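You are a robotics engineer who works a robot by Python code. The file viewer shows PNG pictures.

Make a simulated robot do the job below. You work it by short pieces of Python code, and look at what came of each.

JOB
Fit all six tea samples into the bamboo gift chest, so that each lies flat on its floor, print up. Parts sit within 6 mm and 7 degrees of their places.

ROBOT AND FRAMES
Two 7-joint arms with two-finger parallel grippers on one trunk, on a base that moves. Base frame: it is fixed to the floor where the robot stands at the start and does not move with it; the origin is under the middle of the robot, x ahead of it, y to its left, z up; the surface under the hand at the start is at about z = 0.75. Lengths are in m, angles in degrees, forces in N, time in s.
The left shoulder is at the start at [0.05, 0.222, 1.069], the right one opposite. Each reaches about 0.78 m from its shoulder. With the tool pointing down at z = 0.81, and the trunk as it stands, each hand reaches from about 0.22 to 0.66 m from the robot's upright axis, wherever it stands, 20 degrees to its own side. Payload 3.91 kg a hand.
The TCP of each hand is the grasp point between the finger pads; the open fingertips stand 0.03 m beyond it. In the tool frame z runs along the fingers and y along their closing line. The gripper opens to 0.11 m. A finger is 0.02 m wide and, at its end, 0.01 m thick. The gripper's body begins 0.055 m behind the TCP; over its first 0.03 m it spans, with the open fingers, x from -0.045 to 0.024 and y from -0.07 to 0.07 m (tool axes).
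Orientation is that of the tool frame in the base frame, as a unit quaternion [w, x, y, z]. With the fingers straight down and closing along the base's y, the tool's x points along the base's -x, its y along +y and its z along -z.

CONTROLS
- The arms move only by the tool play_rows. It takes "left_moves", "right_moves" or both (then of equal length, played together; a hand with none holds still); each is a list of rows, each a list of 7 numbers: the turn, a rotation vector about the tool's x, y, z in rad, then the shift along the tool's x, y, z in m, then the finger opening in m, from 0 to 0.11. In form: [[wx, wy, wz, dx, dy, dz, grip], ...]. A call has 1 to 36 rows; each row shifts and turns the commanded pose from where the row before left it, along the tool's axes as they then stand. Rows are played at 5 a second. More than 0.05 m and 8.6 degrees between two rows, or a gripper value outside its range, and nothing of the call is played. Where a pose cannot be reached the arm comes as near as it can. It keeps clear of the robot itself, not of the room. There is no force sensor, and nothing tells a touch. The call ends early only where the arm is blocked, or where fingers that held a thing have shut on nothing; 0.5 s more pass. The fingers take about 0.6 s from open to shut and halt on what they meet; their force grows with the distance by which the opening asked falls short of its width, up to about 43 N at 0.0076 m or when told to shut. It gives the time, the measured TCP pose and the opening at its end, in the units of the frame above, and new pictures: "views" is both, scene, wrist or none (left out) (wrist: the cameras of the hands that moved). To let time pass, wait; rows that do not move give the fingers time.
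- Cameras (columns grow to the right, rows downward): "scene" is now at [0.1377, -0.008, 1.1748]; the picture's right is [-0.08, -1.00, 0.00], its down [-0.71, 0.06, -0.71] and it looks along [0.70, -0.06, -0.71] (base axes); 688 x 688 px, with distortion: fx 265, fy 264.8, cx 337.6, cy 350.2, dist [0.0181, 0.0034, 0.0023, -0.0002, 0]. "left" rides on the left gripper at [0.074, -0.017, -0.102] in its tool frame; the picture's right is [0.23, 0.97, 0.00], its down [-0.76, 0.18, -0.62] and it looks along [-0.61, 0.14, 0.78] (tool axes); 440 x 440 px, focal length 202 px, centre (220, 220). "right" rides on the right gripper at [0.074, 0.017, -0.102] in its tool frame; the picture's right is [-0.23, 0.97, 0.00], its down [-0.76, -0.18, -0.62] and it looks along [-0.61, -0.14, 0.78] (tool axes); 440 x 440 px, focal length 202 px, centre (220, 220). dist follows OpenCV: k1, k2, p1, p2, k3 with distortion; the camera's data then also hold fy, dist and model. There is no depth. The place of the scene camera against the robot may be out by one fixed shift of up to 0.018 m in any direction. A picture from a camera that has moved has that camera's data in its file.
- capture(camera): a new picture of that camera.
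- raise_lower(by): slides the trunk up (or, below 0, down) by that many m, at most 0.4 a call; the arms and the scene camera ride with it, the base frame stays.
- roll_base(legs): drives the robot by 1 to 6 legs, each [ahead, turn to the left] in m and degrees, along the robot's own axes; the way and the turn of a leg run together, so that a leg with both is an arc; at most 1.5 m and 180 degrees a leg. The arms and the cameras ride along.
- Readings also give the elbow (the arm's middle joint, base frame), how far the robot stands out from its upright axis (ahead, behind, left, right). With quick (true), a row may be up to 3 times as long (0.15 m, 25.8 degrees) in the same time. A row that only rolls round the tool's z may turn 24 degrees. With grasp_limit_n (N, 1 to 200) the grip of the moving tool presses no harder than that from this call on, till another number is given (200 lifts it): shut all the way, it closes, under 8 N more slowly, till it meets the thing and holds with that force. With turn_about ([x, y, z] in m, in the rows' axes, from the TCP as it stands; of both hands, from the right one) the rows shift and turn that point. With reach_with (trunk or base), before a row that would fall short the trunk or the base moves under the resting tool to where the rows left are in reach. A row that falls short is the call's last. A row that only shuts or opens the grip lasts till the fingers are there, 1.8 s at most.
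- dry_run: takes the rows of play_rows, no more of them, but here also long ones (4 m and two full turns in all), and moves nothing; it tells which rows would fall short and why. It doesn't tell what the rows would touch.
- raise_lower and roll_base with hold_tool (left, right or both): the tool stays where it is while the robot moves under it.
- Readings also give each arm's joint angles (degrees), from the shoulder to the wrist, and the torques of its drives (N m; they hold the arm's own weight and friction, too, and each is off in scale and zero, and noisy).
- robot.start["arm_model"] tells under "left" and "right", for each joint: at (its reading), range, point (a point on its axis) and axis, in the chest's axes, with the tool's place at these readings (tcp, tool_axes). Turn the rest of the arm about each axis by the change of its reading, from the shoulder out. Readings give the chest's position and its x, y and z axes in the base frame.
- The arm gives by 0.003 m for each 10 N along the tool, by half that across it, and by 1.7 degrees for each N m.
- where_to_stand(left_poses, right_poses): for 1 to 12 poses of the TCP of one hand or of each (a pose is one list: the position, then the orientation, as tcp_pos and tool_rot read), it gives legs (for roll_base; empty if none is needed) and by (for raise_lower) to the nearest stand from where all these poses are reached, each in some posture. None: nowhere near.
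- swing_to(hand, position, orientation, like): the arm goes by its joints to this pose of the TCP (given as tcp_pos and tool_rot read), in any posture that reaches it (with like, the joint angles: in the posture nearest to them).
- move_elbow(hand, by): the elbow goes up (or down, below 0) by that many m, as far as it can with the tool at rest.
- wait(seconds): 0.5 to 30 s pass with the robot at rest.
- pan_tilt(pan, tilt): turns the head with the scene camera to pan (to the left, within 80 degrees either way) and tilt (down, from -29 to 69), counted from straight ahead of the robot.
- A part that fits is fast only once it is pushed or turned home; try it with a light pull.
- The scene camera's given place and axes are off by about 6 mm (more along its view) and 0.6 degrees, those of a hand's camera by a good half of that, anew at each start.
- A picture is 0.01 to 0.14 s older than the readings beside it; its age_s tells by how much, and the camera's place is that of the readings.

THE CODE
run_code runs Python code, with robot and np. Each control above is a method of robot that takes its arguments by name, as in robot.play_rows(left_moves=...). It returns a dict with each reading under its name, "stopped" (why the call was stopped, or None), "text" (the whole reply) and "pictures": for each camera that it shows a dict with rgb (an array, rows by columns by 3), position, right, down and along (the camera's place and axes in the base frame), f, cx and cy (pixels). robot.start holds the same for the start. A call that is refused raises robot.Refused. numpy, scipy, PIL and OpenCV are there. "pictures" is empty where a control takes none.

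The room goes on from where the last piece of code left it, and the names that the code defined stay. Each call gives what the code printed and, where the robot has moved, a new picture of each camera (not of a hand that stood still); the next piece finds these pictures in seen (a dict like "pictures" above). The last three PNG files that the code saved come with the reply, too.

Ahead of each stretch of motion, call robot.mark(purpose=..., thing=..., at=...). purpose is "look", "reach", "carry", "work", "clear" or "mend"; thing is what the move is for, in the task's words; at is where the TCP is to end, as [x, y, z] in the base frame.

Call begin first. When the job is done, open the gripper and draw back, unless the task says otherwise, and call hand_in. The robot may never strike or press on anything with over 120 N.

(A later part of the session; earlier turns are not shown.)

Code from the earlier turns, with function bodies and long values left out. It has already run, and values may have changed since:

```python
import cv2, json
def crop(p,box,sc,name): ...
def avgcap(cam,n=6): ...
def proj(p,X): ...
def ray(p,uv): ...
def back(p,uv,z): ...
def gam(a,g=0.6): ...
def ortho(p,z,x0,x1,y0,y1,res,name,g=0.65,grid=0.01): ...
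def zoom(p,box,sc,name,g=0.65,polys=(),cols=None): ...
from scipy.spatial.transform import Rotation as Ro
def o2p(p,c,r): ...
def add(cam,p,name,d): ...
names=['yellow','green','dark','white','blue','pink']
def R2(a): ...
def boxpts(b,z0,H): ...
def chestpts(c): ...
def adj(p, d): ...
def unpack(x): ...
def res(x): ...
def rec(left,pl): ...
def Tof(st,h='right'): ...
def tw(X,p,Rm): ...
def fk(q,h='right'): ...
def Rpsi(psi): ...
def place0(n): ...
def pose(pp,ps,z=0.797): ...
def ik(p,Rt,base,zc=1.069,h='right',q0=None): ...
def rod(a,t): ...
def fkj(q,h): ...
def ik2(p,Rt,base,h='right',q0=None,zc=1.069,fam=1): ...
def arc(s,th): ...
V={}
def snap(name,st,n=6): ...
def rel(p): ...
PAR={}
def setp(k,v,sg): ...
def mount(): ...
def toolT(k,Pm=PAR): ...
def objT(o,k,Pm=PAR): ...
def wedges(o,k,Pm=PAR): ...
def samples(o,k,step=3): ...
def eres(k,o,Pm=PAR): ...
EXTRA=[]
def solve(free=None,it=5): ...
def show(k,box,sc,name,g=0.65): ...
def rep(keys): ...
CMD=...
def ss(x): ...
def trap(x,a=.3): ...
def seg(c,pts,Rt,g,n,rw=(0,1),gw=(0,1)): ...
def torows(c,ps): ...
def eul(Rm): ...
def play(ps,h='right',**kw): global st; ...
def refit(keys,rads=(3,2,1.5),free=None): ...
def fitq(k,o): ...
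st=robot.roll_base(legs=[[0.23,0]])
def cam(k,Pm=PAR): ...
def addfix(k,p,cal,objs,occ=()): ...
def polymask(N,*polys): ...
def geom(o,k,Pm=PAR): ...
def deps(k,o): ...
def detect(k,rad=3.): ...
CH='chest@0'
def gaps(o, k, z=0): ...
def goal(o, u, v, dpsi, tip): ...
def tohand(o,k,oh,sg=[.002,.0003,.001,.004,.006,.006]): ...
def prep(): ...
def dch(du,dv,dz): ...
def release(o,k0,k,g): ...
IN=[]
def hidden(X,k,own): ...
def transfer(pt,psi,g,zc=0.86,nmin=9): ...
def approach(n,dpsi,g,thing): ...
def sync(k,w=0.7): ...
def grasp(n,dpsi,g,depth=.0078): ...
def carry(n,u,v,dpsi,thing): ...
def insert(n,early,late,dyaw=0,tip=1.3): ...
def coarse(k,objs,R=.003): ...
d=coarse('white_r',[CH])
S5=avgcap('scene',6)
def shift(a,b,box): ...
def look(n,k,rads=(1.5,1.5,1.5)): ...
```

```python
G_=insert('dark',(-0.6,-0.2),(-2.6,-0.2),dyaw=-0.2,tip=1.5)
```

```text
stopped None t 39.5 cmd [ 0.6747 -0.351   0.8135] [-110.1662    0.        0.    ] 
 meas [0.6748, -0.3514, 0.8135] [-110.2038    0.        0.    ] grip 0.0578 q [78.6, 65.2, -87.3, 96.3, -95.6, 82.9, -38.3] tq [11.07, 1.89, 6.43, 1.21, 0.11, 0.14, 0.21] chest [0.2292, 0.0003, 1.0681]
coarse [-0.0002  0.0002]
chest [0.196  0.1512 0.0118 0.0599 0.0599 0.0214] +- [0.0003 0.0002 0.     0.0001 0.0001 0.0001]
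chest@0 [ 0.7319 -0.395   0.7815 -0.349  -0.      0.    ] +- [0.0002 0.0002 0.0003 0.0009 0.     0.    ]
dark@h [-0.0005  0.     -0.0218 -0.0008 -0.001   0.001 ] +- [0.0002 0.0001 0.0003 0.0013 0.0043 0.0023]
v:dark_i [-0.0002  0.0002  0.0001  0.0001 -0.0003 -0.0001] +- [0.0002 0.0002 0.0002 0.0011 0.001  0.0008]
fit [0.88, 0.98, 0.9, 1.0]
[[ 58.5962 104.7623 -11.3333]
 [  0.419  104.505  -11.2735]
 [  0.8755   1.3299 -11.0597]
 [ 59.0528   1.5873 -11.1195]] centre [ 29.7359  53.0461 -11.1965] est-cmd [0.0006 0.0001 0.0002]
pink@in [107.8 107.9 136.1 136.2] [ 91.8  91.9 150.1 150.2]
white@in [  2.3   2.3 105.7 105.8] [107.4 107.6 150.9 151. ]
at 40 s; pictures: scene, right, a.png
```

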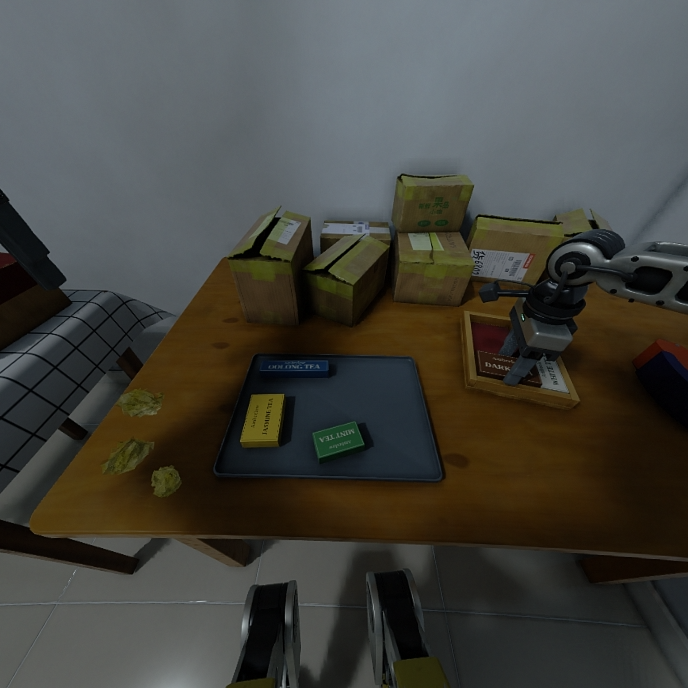

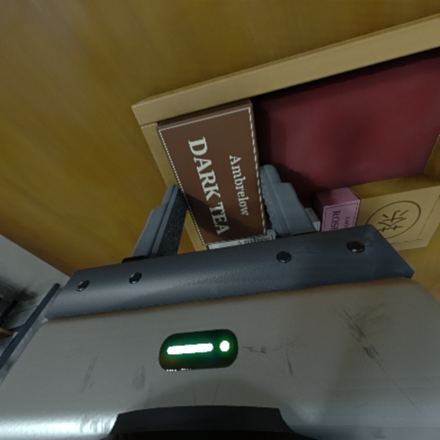

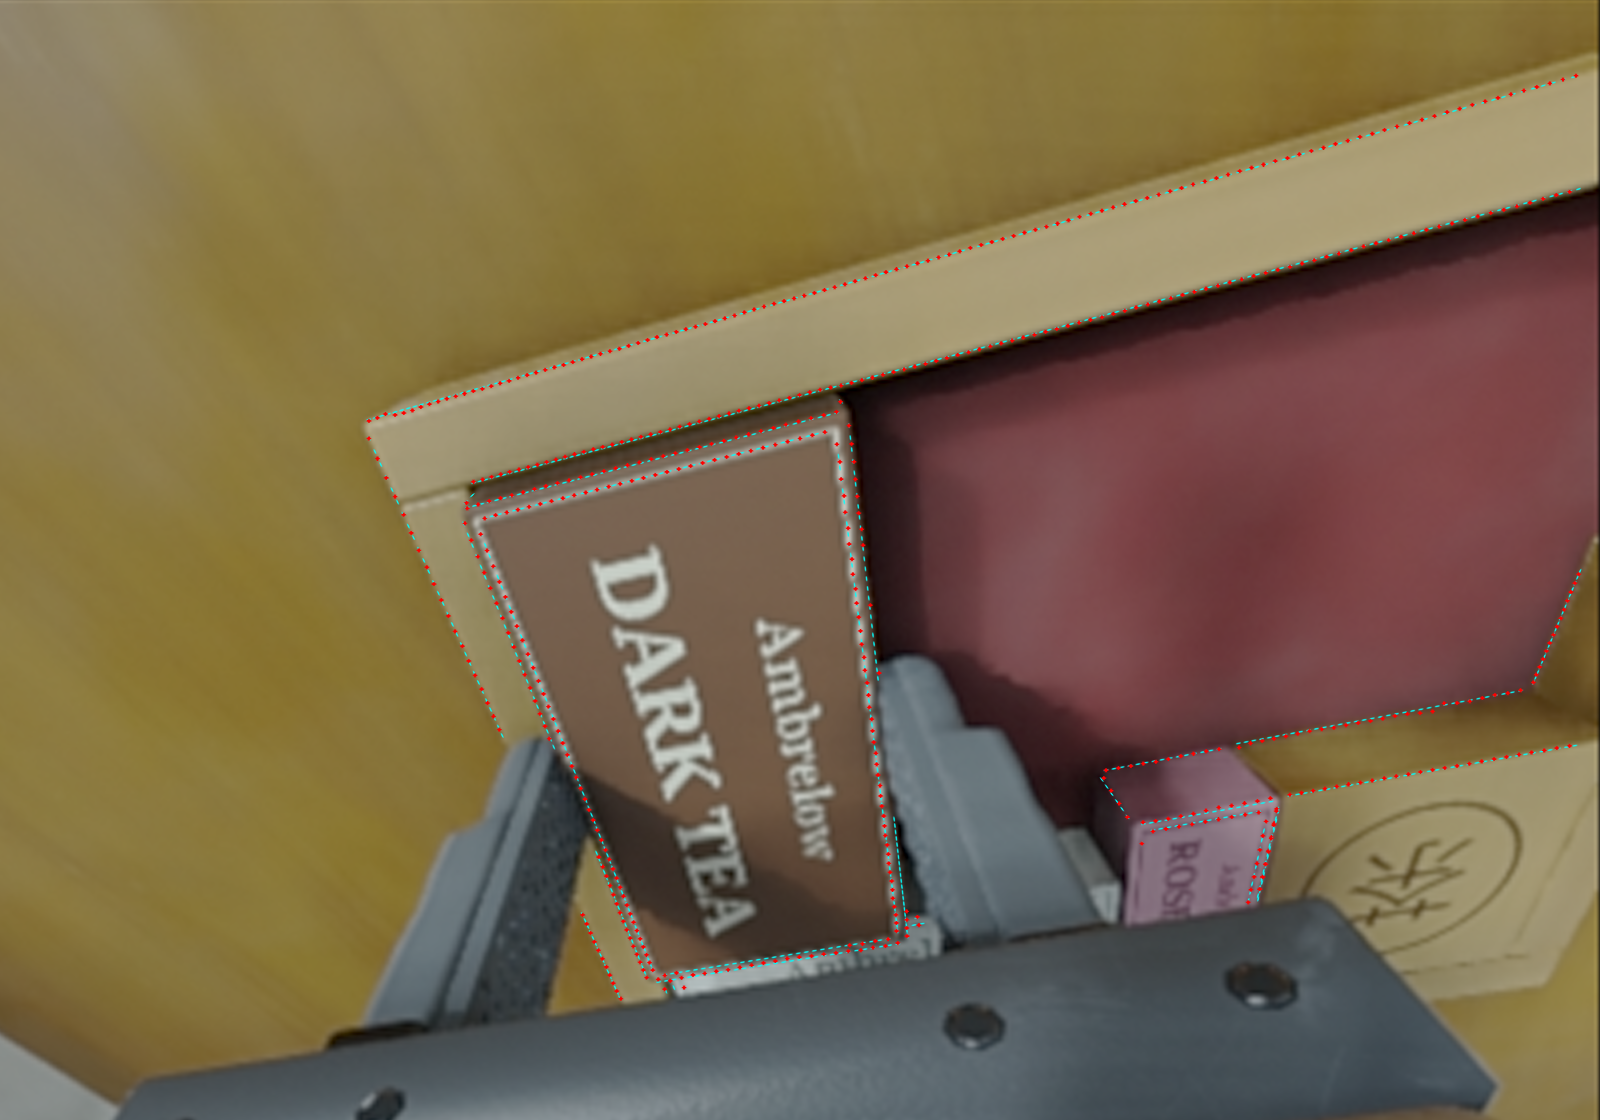

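```python
def release(o,k0,k,g):
    n=o.split('@')[0]
    play(seg(CMD['right'],[CMD['right']['p']],None,g,1))
    t,Rm=objT(o,k0); on=n+'@in'
    setp(on,[t[0],t[1],PAR[CH][2]-PAR['chest'][5]+PAR['H'][0],Ro.from_matrix(Rm).as_euler('ZXY')[0],0,0],[.003,.003,.003,.03,1e-5,1e-5])
    EXTRA.append((lambda on=on,CH=CH:np.array([PAR[on][2]-(PAR[CH][2]-PAR['chest'][5]+PAR['H'][0])])/.00015,{on,CH,'chest','H'}))
    IN.append(on); snap(k,st)['objs']=[CH]+list(IN); d=coarse(k,[CH]); PAR['v:'+k][:2]+=d; refit([k],(1.5,1.5,1.5)); f=fitq(k,on); print(on,f,fitq(k,CH)); print(gaps(on,k))
    show(k,(110,40,350,260),5,'b.png'); return f
robot.mark(purpose='clear',thing='dark tea sample',at=[float(v) for v in CMD['right']['p']])
f=release('dark@h','dark_i','dark_r',0.066); assert f>.7
approach('blue',0,0.045,'oolong tea sample')
```

```text
stopped None t 40.1 cmd [ 0.6747 -0.351   0.8135] [-110.1662    0.        0.    ] 
 meas [0.6748, -0.3512, 0.8135] [-110.2038    0.        0.    ] grip 0.0654 q [78.6, 65.2, -87.2, 96.3, -95.6, 82.9, -38.3] tq [10.8, 2.07, 6.12, 0.83, 0.09, 0.1, 0.19] chest [0.2291, 0.0004, 1.0681]
dark@in 0.7587548638132295 0.994413407821229
[[ 58.4901 104.6707   0.1829]
 [  0.2524 104.298    0.1829]
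 [  0.913    1.0779   0.1829]
 [ 59.1507   1.4506   0.183 ]]
16 every row is in reach
stopped None t 43.8 cmd [0.7209 0.0529 0.8228] [-94.0204   0.       0.    ] 
 meas [0.7214, 0.0535, 0.823] [-93.9722  -0.324   -0.0112] grip 0.0446 q [82.1, -1.3, -88.8, 61.7, -97.3, 87.6, -22.8] tq [15.75, 0.49, 5.33, 1.3, 0.07, 0.05, 0.2] chest [0.2291, 0.0004, 1.0678]
mount [-0.0007  0.0023 -0.0038  0.0011 -0.0043 -0.0062] +- [0.0001 0.0001 0.0003 0.0007 0.0007 0.0006]
blue [0.1335 0.0284] +- [0.0002 0.0001]
blue@0 [ 0.7208  0.053   0.776  -1.6396  0.      0.    ] +- [0.0003 0.0003 0.0003 0.0018 0.     0.    ]
in_blue [0.002] +- [0.]
v:blue_h [ 0.0001  0.0002 -0.0006  0.0004 -0.0003 -0.0006] +- [0.0003 0.0003 0.0003 0.0011 0.001  0.0009]
[np.float64(0.92), np.float64(0.91), np.float64(0.75)] [ 0.0003  0.0014 -0.    ] [-94.0137  -0.2887  -0.0524]
at 44 s; pictures: scene, right, b.png, a.png
```

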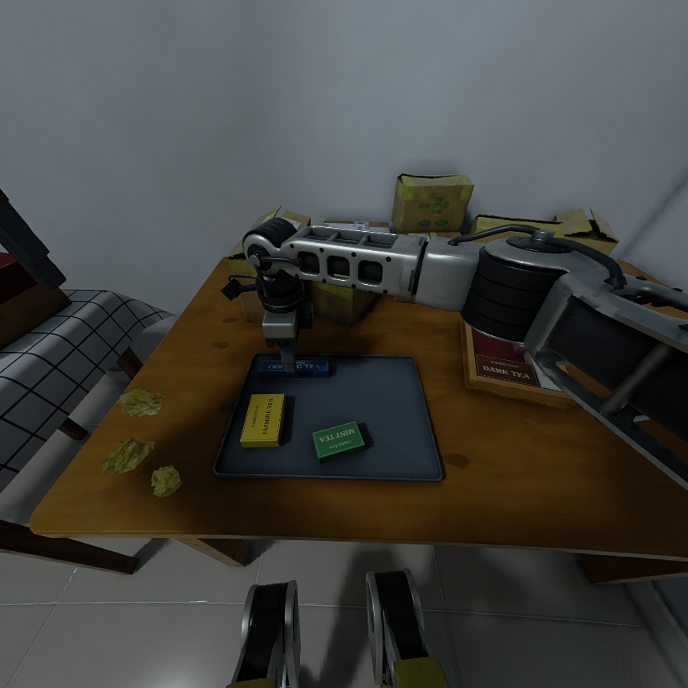

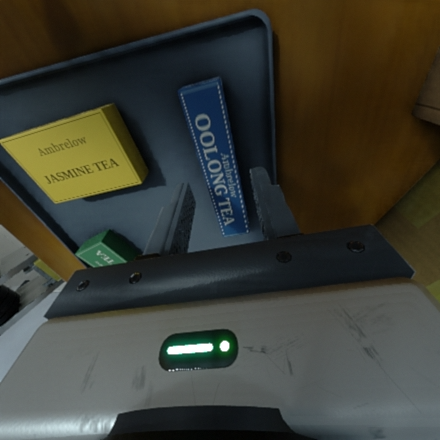

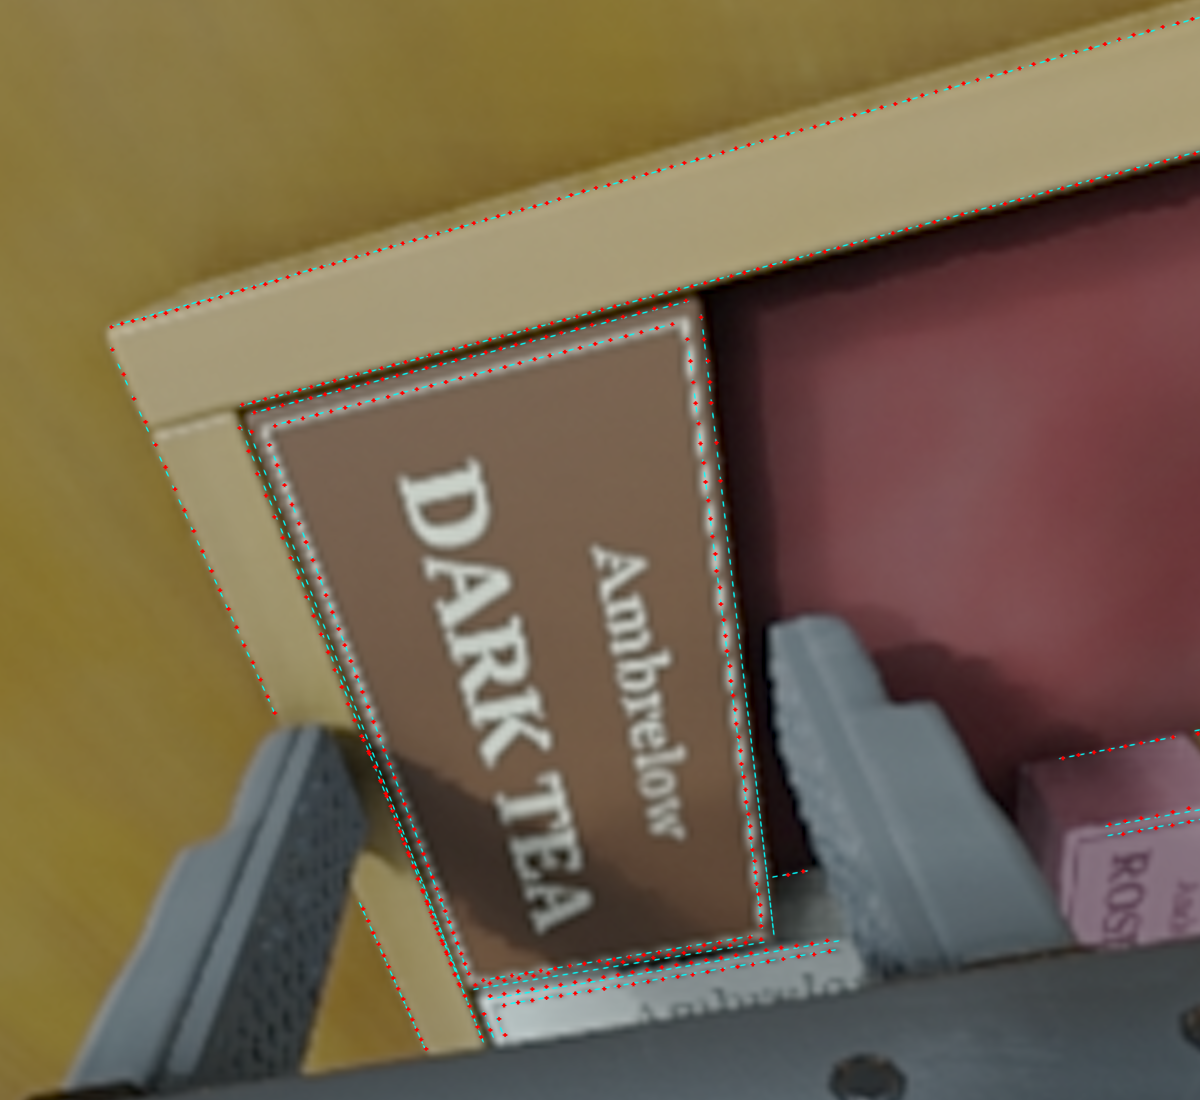

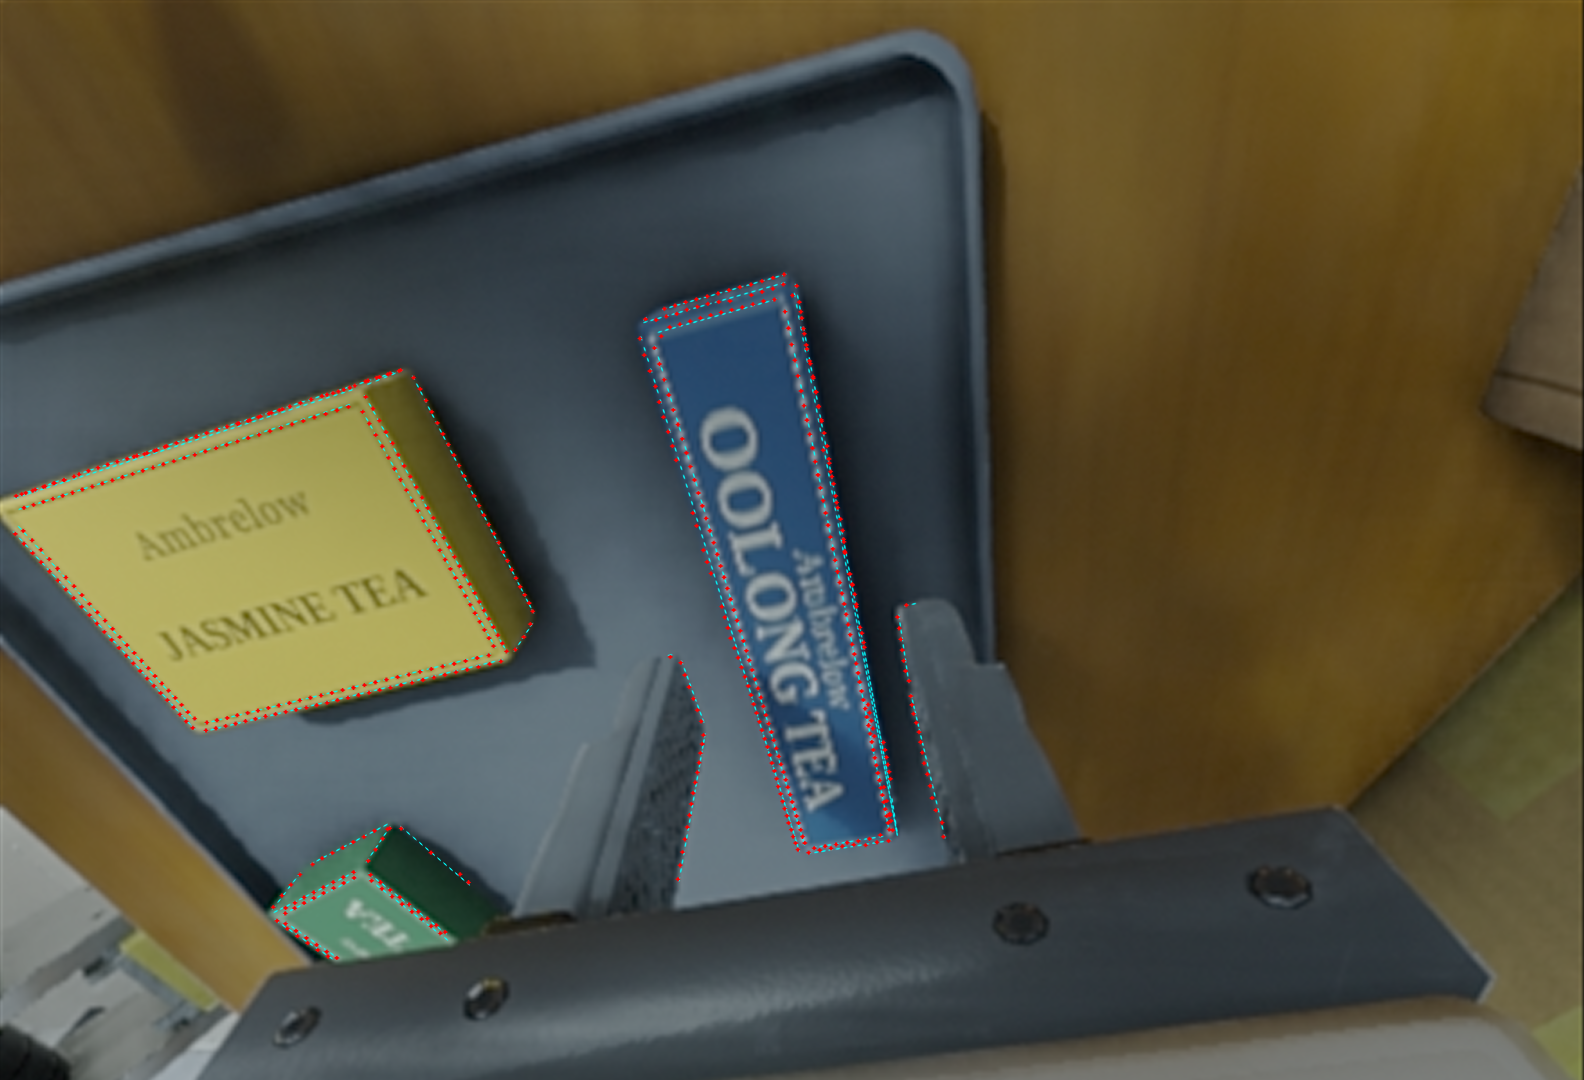

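```python
grasp('blue',0,0.040,depth=.0085)
import shutil; shutil.copy('a.png','b.png')
assert .026<st['right_grip_width']<.030 and fitq('blue_c','blue@h')>.6
sync('blue_g',.5)
G_=carry('blue',127.55,16.9,0,'oolong tea sample')
```

```text
stopped None t 44.7 cmd [0.7208 0.053  0.7975] [-93.9448   0.       0.    ] 
 meas [0.7196, 0.0514, 0.7963] [-93.9722   0.324    0.0112] grip 0.0418 q [79.8, -1.0, -90.5, 61.7, -99.1, 84.8, -22.7] tq [14.83, 0.2, 5.26, 1.59, 0.05, 0.04, 0.16] chest [0.2291, 0.0004, 1.0678]
0.8354838709677419
[-0.001   0.     -0.0205  0.     -0.0054  0.0008]
stopped None t 46.0 cmd [0.7208 0.053  0.7975] [-93.9448   0.       0.    ] 
 meas [0.7195, 0.0513, 0.7961] [-93.9722   0.324    0.0112] grip 0.0279 q [79.8, -1.0, -90.5, 61.7, -99.1, 84.8, -22.7] tq [15.06, 0.0, 5.29, 1.29, 0.03, 0.04, 0.17] chest [0.2291, 0.0004, 1.0678]
blue [0.1334 0.0284] +- [0.0002 0.0001]
blue@h [-0.0011  0.0002 -0.0205  0.0029 -0.0026  0.0014] +- [0.0001 0.0001 0.0006 0.0019 0.0044 0.0036]
0.9090909090909091
16 every row is in reach
stopped None t 49.6 cmd [ 0.7809 -0.3506  0.8295] [-20.1816   0.       0.    ] 
 meas [0.7815, -0.3507, 0.828] [-20.0358   0.0399  -0.2256] grip 0.0279 q [82.5, 45.5, -86.4, 63.1, -93.9, 86.0, -142.2] tq [14.73, 1.3, 5.43, 1.05, 0.0, 0.1, 0.22] chest [0.2291, 0.0003, 1.0678]
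coarse [0.0002 0.0002]
chest [0.1957 0.151  0.0118 0.0598 0.0598 0.0213] +- [0.0002 0.0002 0.     0.0001 0.0001 0.0001]
chest@0 [ 0.7319 -0.395   0.7814 -0.3494 -0.      0.    ] +- [0.0002 0.0002 0.0003 0.0008 0.     0.    ]
blue@h [-0.0011  0.0002 -0.0206  0.0027  0.0008  0.0035] +- [0.0001 0.0001 0.0005 0.0015 0.0038 0.0029]
v:blue_p [ 0.0002  0.0002  0.0003 -0.0005  0.0013 -0.    ] +- [0.0002 0.0002 0.0002 0.001  0.001  0.0008]
fit [0.81, 0.95, 0.99, 1.0, 1.0]
[[195.3784   2.7016   5.0379]
 [195.4354  31.1312   5.0311]
 [ 61.9602  31.3989   5.205 ]
 [ 61.9032   2.9693   5.2119]] centre [128.6693  17.0502   5.1215] est-cmd [ 0.0009 -0.0006 -0.0008]
pink@in [107.6 107.8 135.9 136.1] [ 91.7  91.7 149.9 150. ]
white@in [  2.3   2.3 105.8 105.8] [107.3 107.4 150.7 150.8]
dark@in [ 0.4  0.8 58.6 59.1] [  1.2   1.4 104.4 104.7]
at 50 s; pictures: scene, right, b.png, a.png
```

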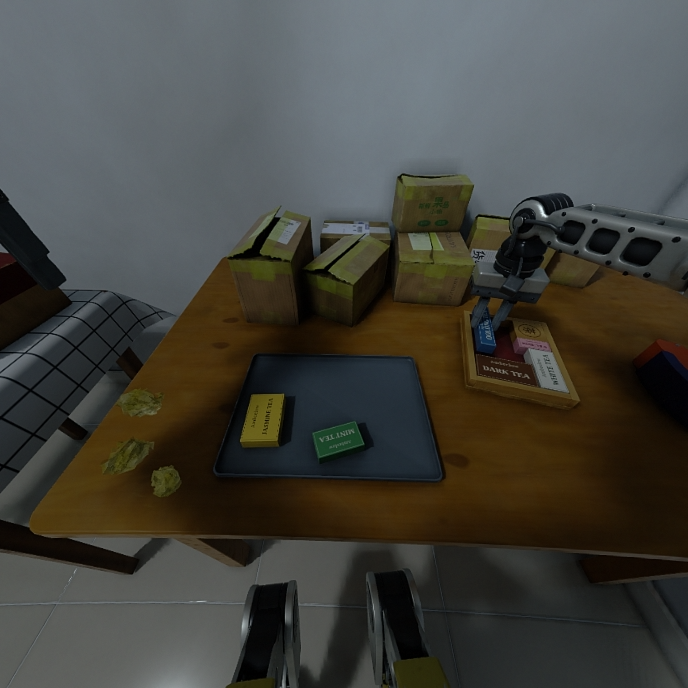

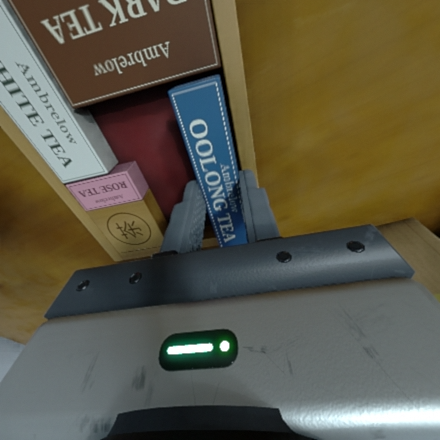

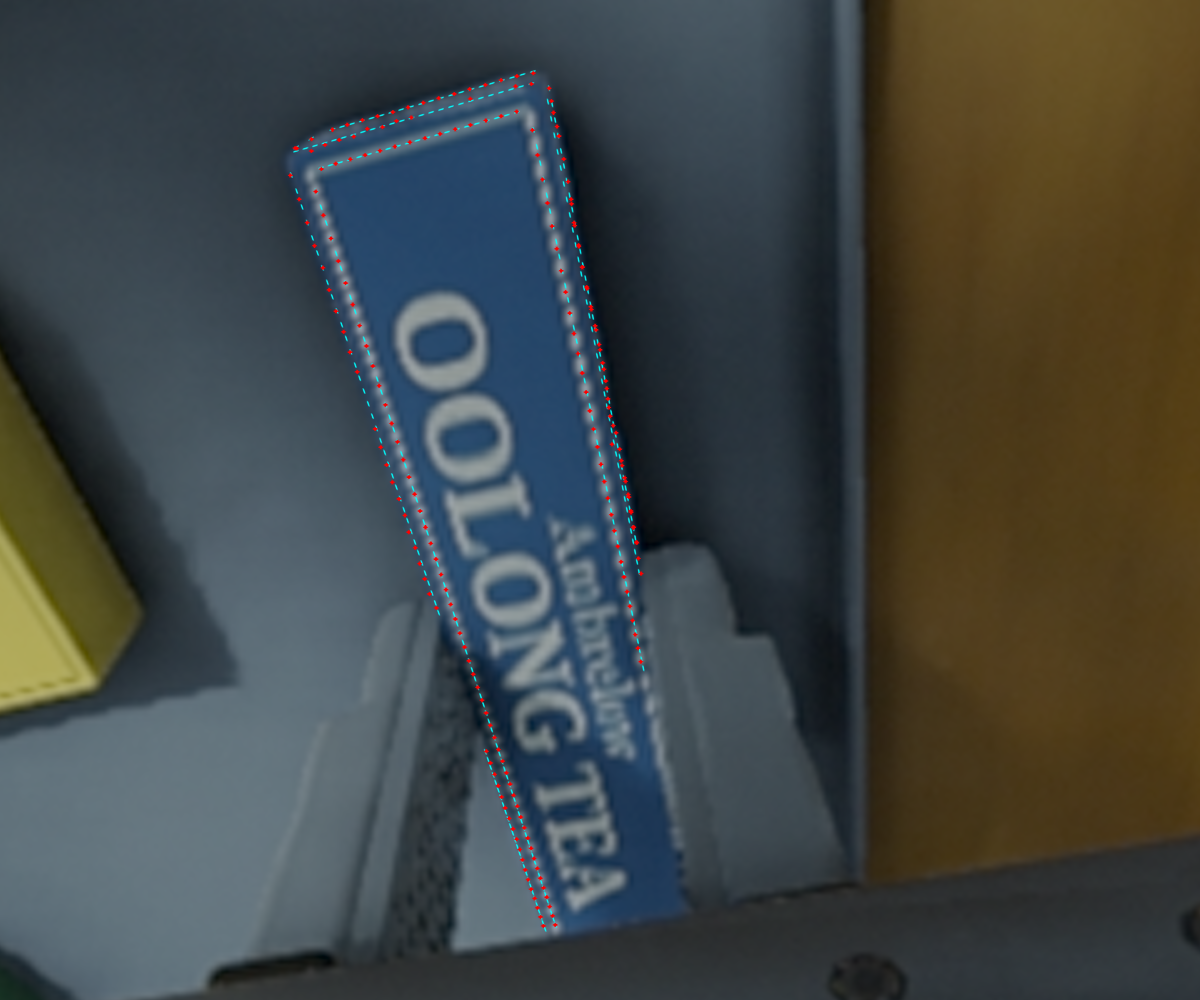

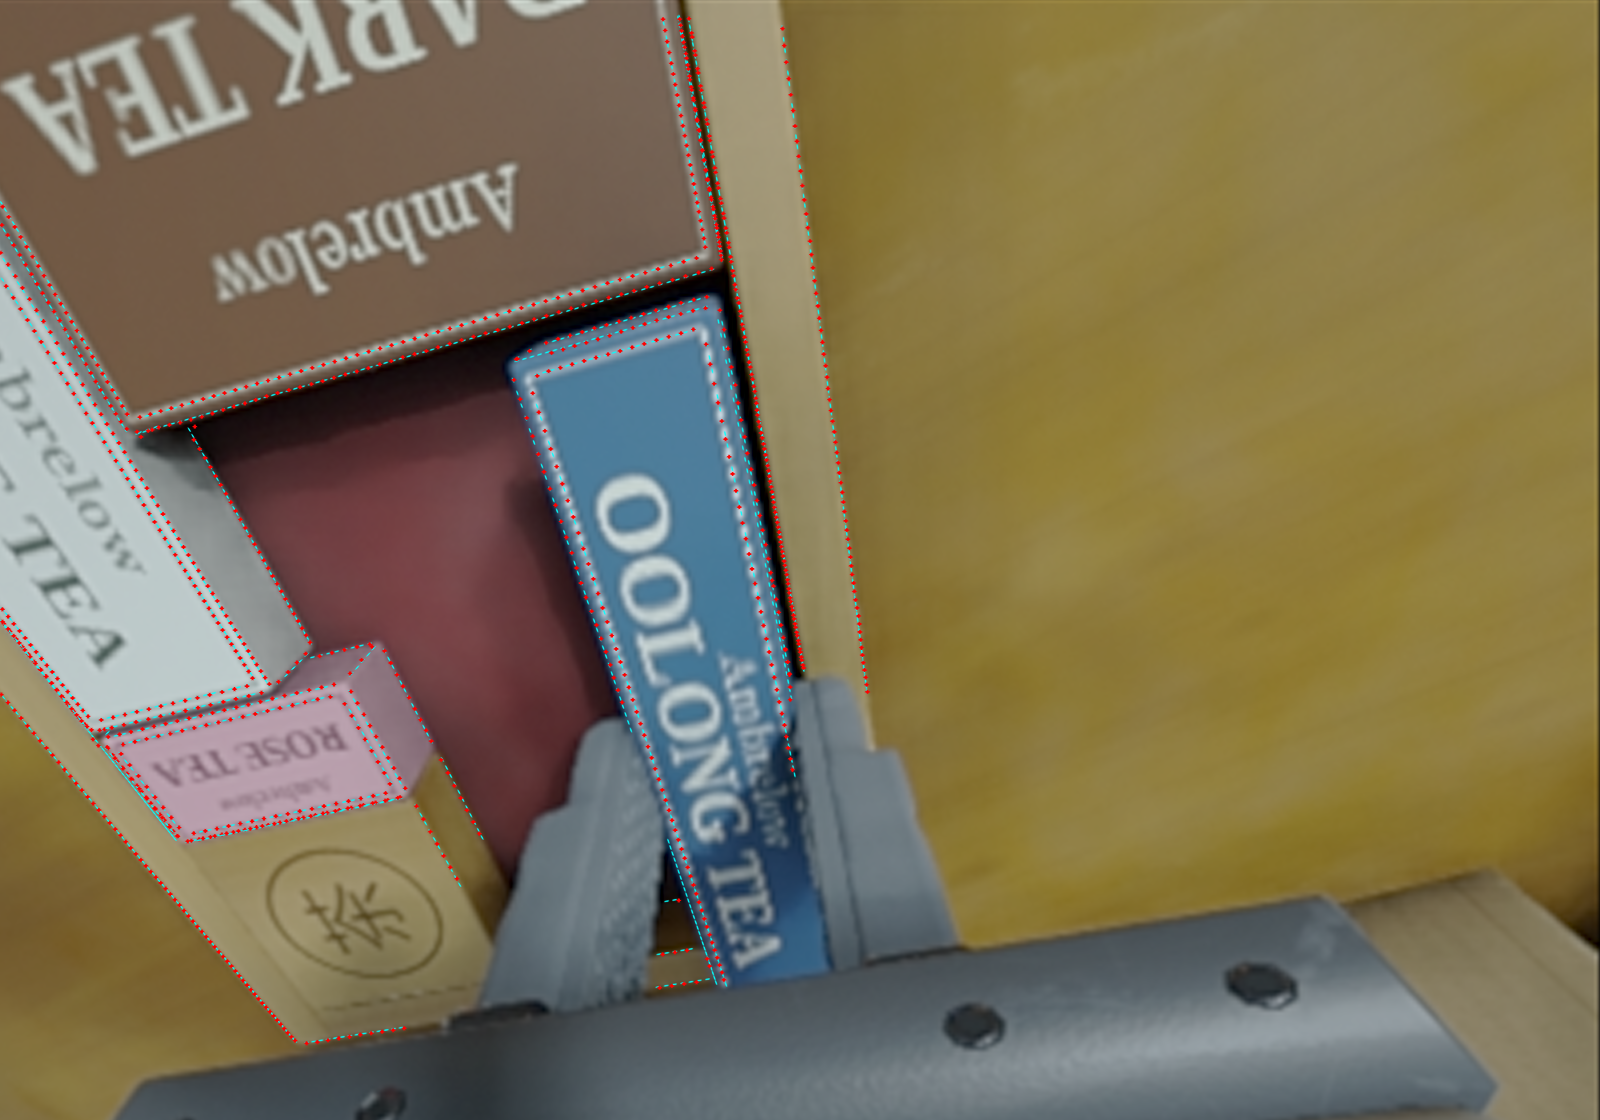

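```python
play(seg(CMD['right'],[CMD['right']['p']+dch(-1.3,-0.5,-3.3)],None,0,2))
G_=look('blue','blue_q')
```

```text
stopped None t 50.4 cmd [ 0.7799 -0.3497  0.8262] [-20.1816   0.       0.    ] 
 meas [0.7797, -0.3503, 0.8259] [-20.1486   0.02    -0.1128] grip 0.0279 q [82.2, 45.7, -86.5, 63.6, -94.0, 85.7, -141.9] tq [14.18, 1.81, 5.54, 0.79, 0.06, 0.01, 0.19] chest [0.2291, 0.0004, 1.0678]
coarse [ 0.0006 -0.001 ]
chest [0.1957 0.1509 0.0118 0.0598 0.0597 0.0213] +- [0.0002 0.0002 0.     0.0001 0.0001 0.0001]
chest@0 [ 0.7319 -0.395   0.7814 -0.3493 -0.      0.    ] +- [0.0002 0.0002 0.0003 0.0008 0.     0.    ]
blue@h [-0.0011  0.0001 -0.0207  0.0026  0.0025  0.0047] +- [0.0001 0.0001 0.0005 0.0013 0.0033 0.0025]
v:blue_q [ 0.0003 -0.0005  0.0004 -0.0013  0.0003 -0.0005] +- [0.0002 0.0002 0.0002 0.001  0.001  0.0007]
fit [0.8, 0.95, 0.98, 1.0, 1.0]
[[193.6583   2.663    2.5448]
 [193.7028  31.0859   2.4833]
 [ 60.2164  31.2962   2.9745]
 [ 60.1719   2.8732   3.0361]] centre [126.9374  16.9796   2.7597] est-cmd [ 0.0004 -0.0008  0.0001]
pink@in [107.6 107.8 135.9 136.1] [ 91.6  91.7 149.9 149.9]
white@in [  2.3   2.4 105.8 105.8] [107.3 107.4 150.7 150.8]
dark@in [ 0.4  0.8 58.6 59. ] [  1.2   1.4 104.5 104.7]
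at 50 s; pictures: scene, a.png
```

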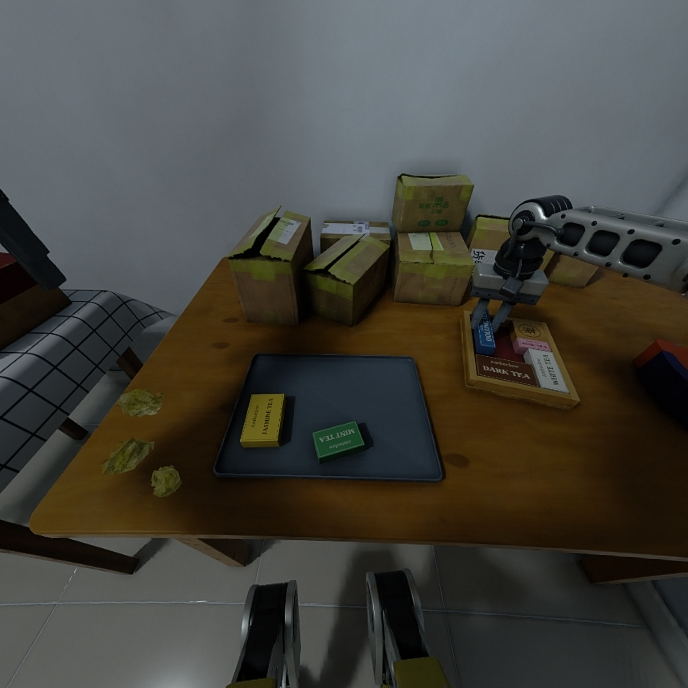

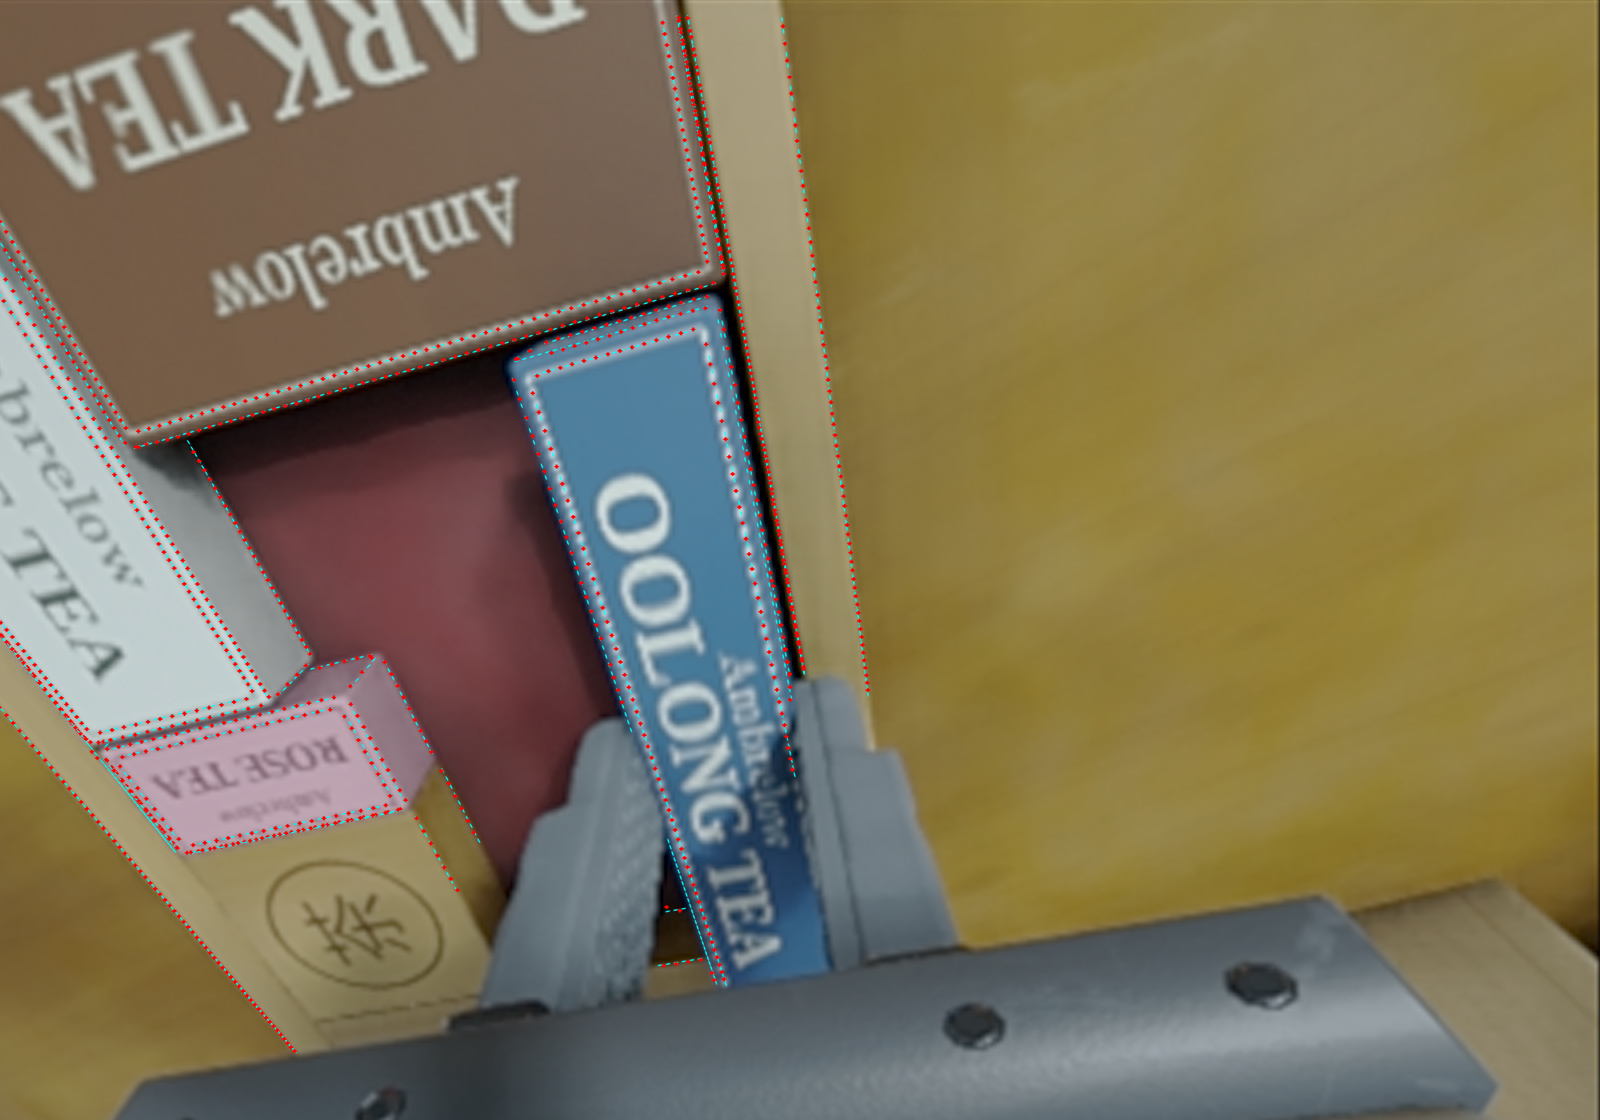

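```python
def insert(n,early,late,dyaw=0,tip=1.5,k=None):
    k=k or n+'_p'; p0=CMD['right']['p'].copy(); dz=tip-(toolT(k)[0][2]-.03-PAR[CH][2])*1000
    Rt=Ro.from_euler('z',dyaw,degrees=True).as_matrix()@CMD['right']['R']
    play(seg(CMD['right'],[p0+dch(*early,-2),p0+dch(*early,dz+2),p0+dch(*late,dz)],Rt,0,5,rw=(0,.3)))
    return look(n,n+'_i')
G_=insert('blue',(0.4,-0.4),(0.4,-2.1),k='blue_q')
```

```text
stopped None t 51.7 cmd [ 0.781  -0.3478  0.8127] [-20.1816   0.       0.    ] 
 meas [0.7814, -0.3484, 0.8124] [-20.1487   0.       0.    ] grip 0.0279 q [80.8, 44.9, -86.7, 62.6, -94.4, 84.2, -142.0] tq [14.63, 1.55, 5.31, 0.73, 0.01, 0.04, 0.21] chest [0.2292, 0.0004, 1.0678]
coarse [-0.0002 -0.0002]
chest [0.1957 0.151  0.0119 0.0598 0.0597 0.0213] +- [0.0002 0.0002 0.     0.0001 0.0001 0.0001]
chest@0 [ 0.7319 -0.395   0.7813 -0.3493 -0.      0.    ] +- [0.0002 0.0002 0.0003 0.0008 0.     0.    ]
blue@h [-0.0011  0.0001 -0.0207  0.0026  0.0034  0.0044] +- [0.0001 0.0001 0.0004 0.0012 0.0032 0.0023]
v:blue_i [-0.     -0.0001  0.      0.0003  0.0001 -0.0001] +- [0.0002 0.0002 0.0002 0.001  0.001  0.0007]
fit [0.87, 0.91, 0.99, 1.0, 0.93]
[[194.3199   0.1073 -10.8896]
 [194.3425  28.5207 -10.9859]
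 [ 60.8585  28.6281 -10.6309]
 [ 60.8359   0.2147 -10.5346]] centre [127.5892  14.3677 -10.7602] est-cmd [ 0.0008 -0.0004  0.0001]
pink@in [107.6 107.8 135.9 136.1] [ 91.7  91.8 149.8 149.9]
white@in [  2.3   2.4 105.8 105.8] [107.3 107.4 150.7 150.8]
dark@in [ 0.4  0.8 58.6 59. ] [  1.2   1.5 104.5 104.7]
at 52 s; pictures: scene, right, a.png
```

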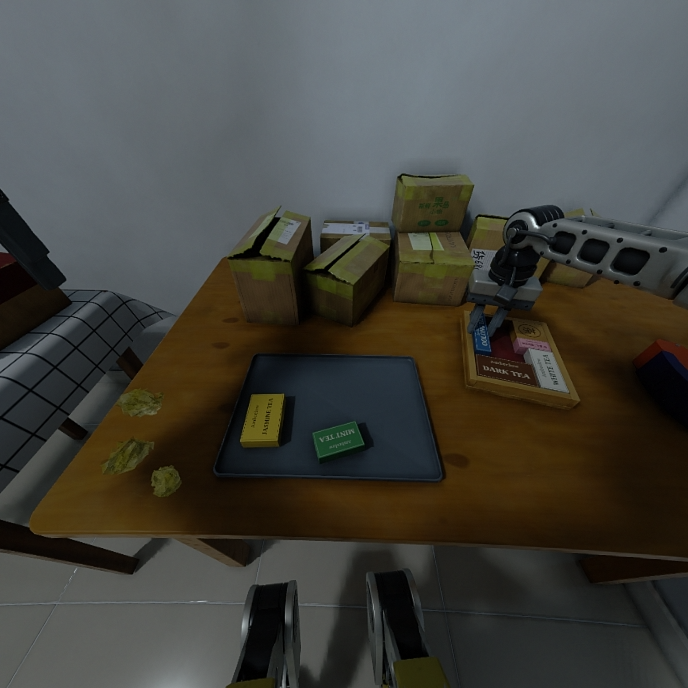

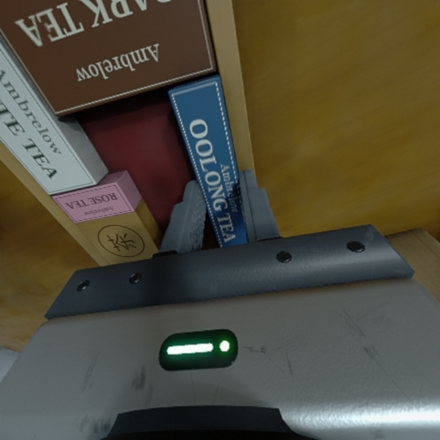

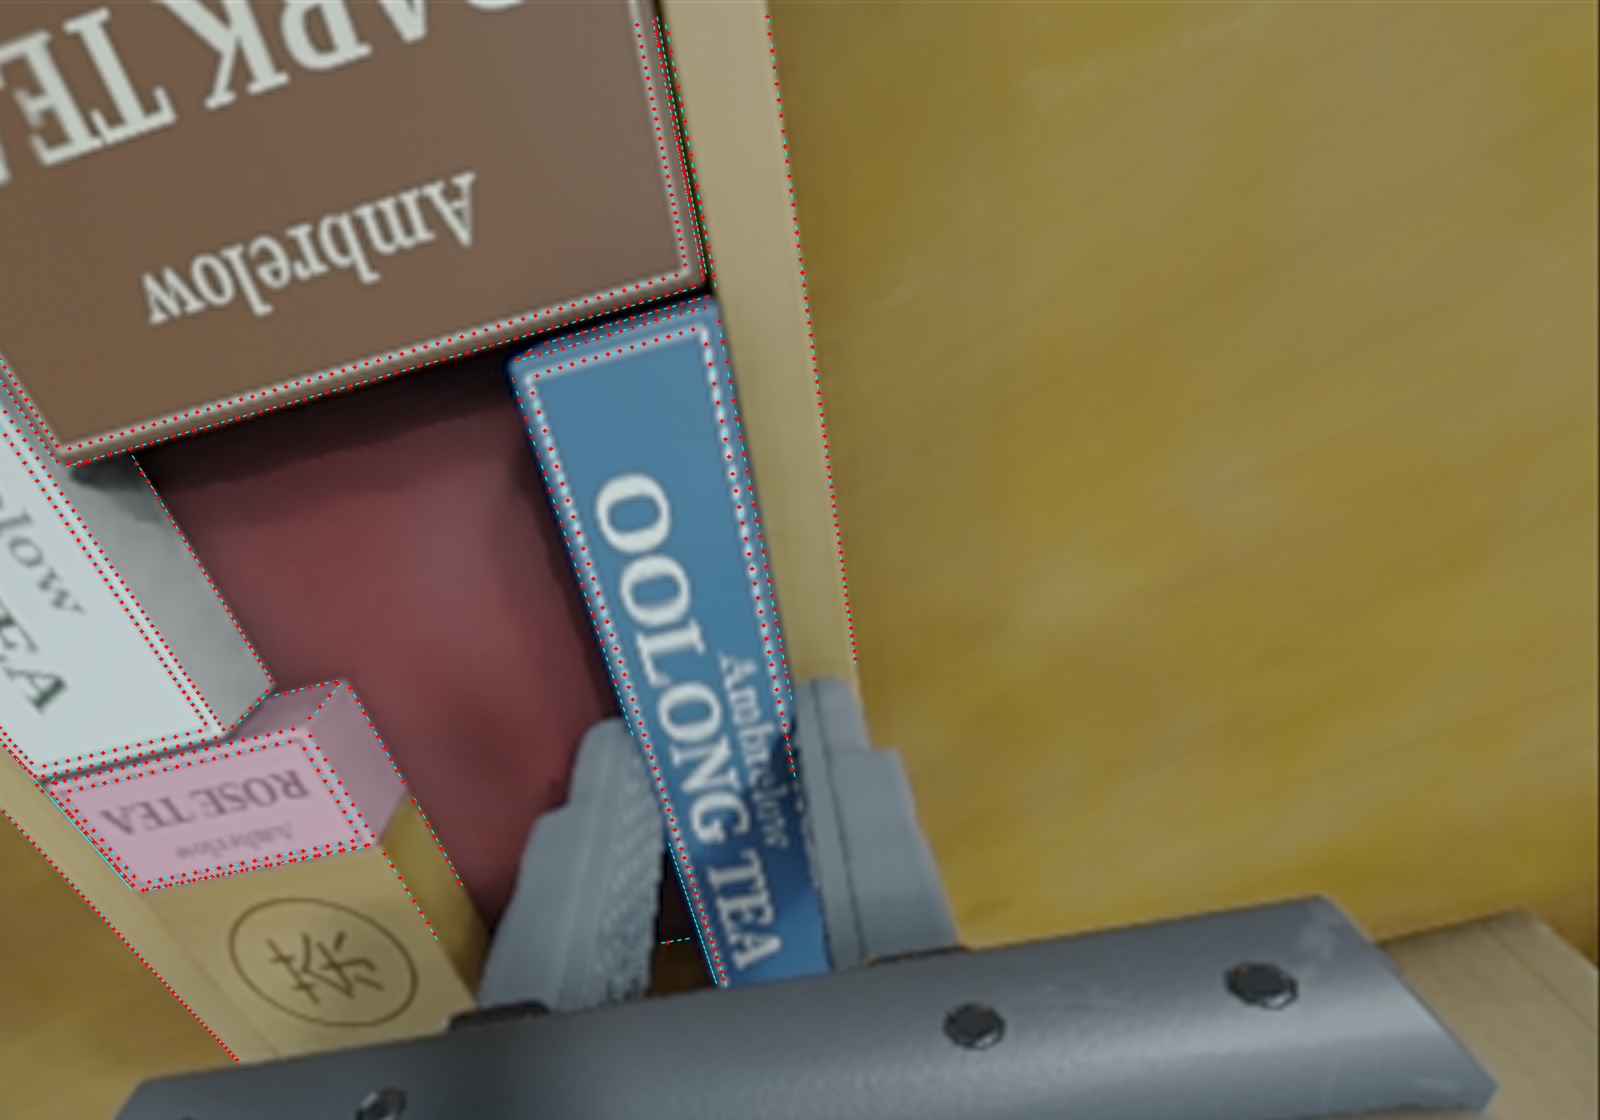

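```python
robot.mark(purpose='clear',thing='oolong tea sample',at=[float(v) for v in CMD['right']['p']])
f=release('blue@h','blue_i','blue_r',0.036); assert f>.65
approach('yellow',0,0.074,'jasmine tea sample')
```

```text
stopped None t 52.3 cmd [ 0.781  -0.3478  0.8127] [-20.1816   0.       0.    ] 
 meas [0.7814, -0.3483, 0.8124] [-20.1486   0.02    -0.1128] grip 0.0356 q [80.8, 44.9, -86.7, 62.6, -94.4, 84.2, -142.0] tq [14.5, 1.59, 5.36, 0.67, 0.1, 0.12, 0.16] chest [0.2291, 0.0004, 1.0678]
blue@in 0.7078651685393258 0.9137380191693291
[[194.3556   0.1398   0.337 ]
 [194.4301  28.5288   0.337 ]
 [ 60.8447  28.8796   0.337 ]
 [ 60.7701   0.4906   0.337 ]]
18 every row is in reach
stopped None t 56.3 cmd [0.6115 0.0993 0.8229] [-2.5619  0.      0.    ] 
 meas [0.6114, 0.0991, 0.8227] [-2.5206  0.3436  0.0076] grip 0.0745 q [81.8, -2.6, -91.4, 83.2, -98.0, 87.8, -91.3] tq [12.54, 0.28, 6.03, 1.02, 0.06, 0.04, 0.11] chest [0.2291, 0.0004, 1.0683]
mount [-0.0006  0.0022 -0.0036  0.0017 -0.0049 -0.0063] +- [0.0001 0.0001 0.0002 0.0005 0.0006 0.0005]
yellow [0.0884 0.0585] +- [0.0001 0.0001]
yellow@0 [ 0.6115  0.0993  0.7757 -0.0462  0.     -0.    ] +- [0.0002 0.0002 0.0003 0.0015 0.     0.    ]
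in_yellow [0.0021] +- [0.]
v:yellow_h [ 0.     -0.      0.0009 -0.0003  0.     -0.0003] +- [0.0002 0.0002 0.0003 0.001  0.0011 0.0009]
[np.float64(1.0), np.float64(0.92)] [0.0005 0.0001 0.0003] [-2.5242  0.224   0.0228]
at 56 s; pictures: scene, right, b.png, a.png
```

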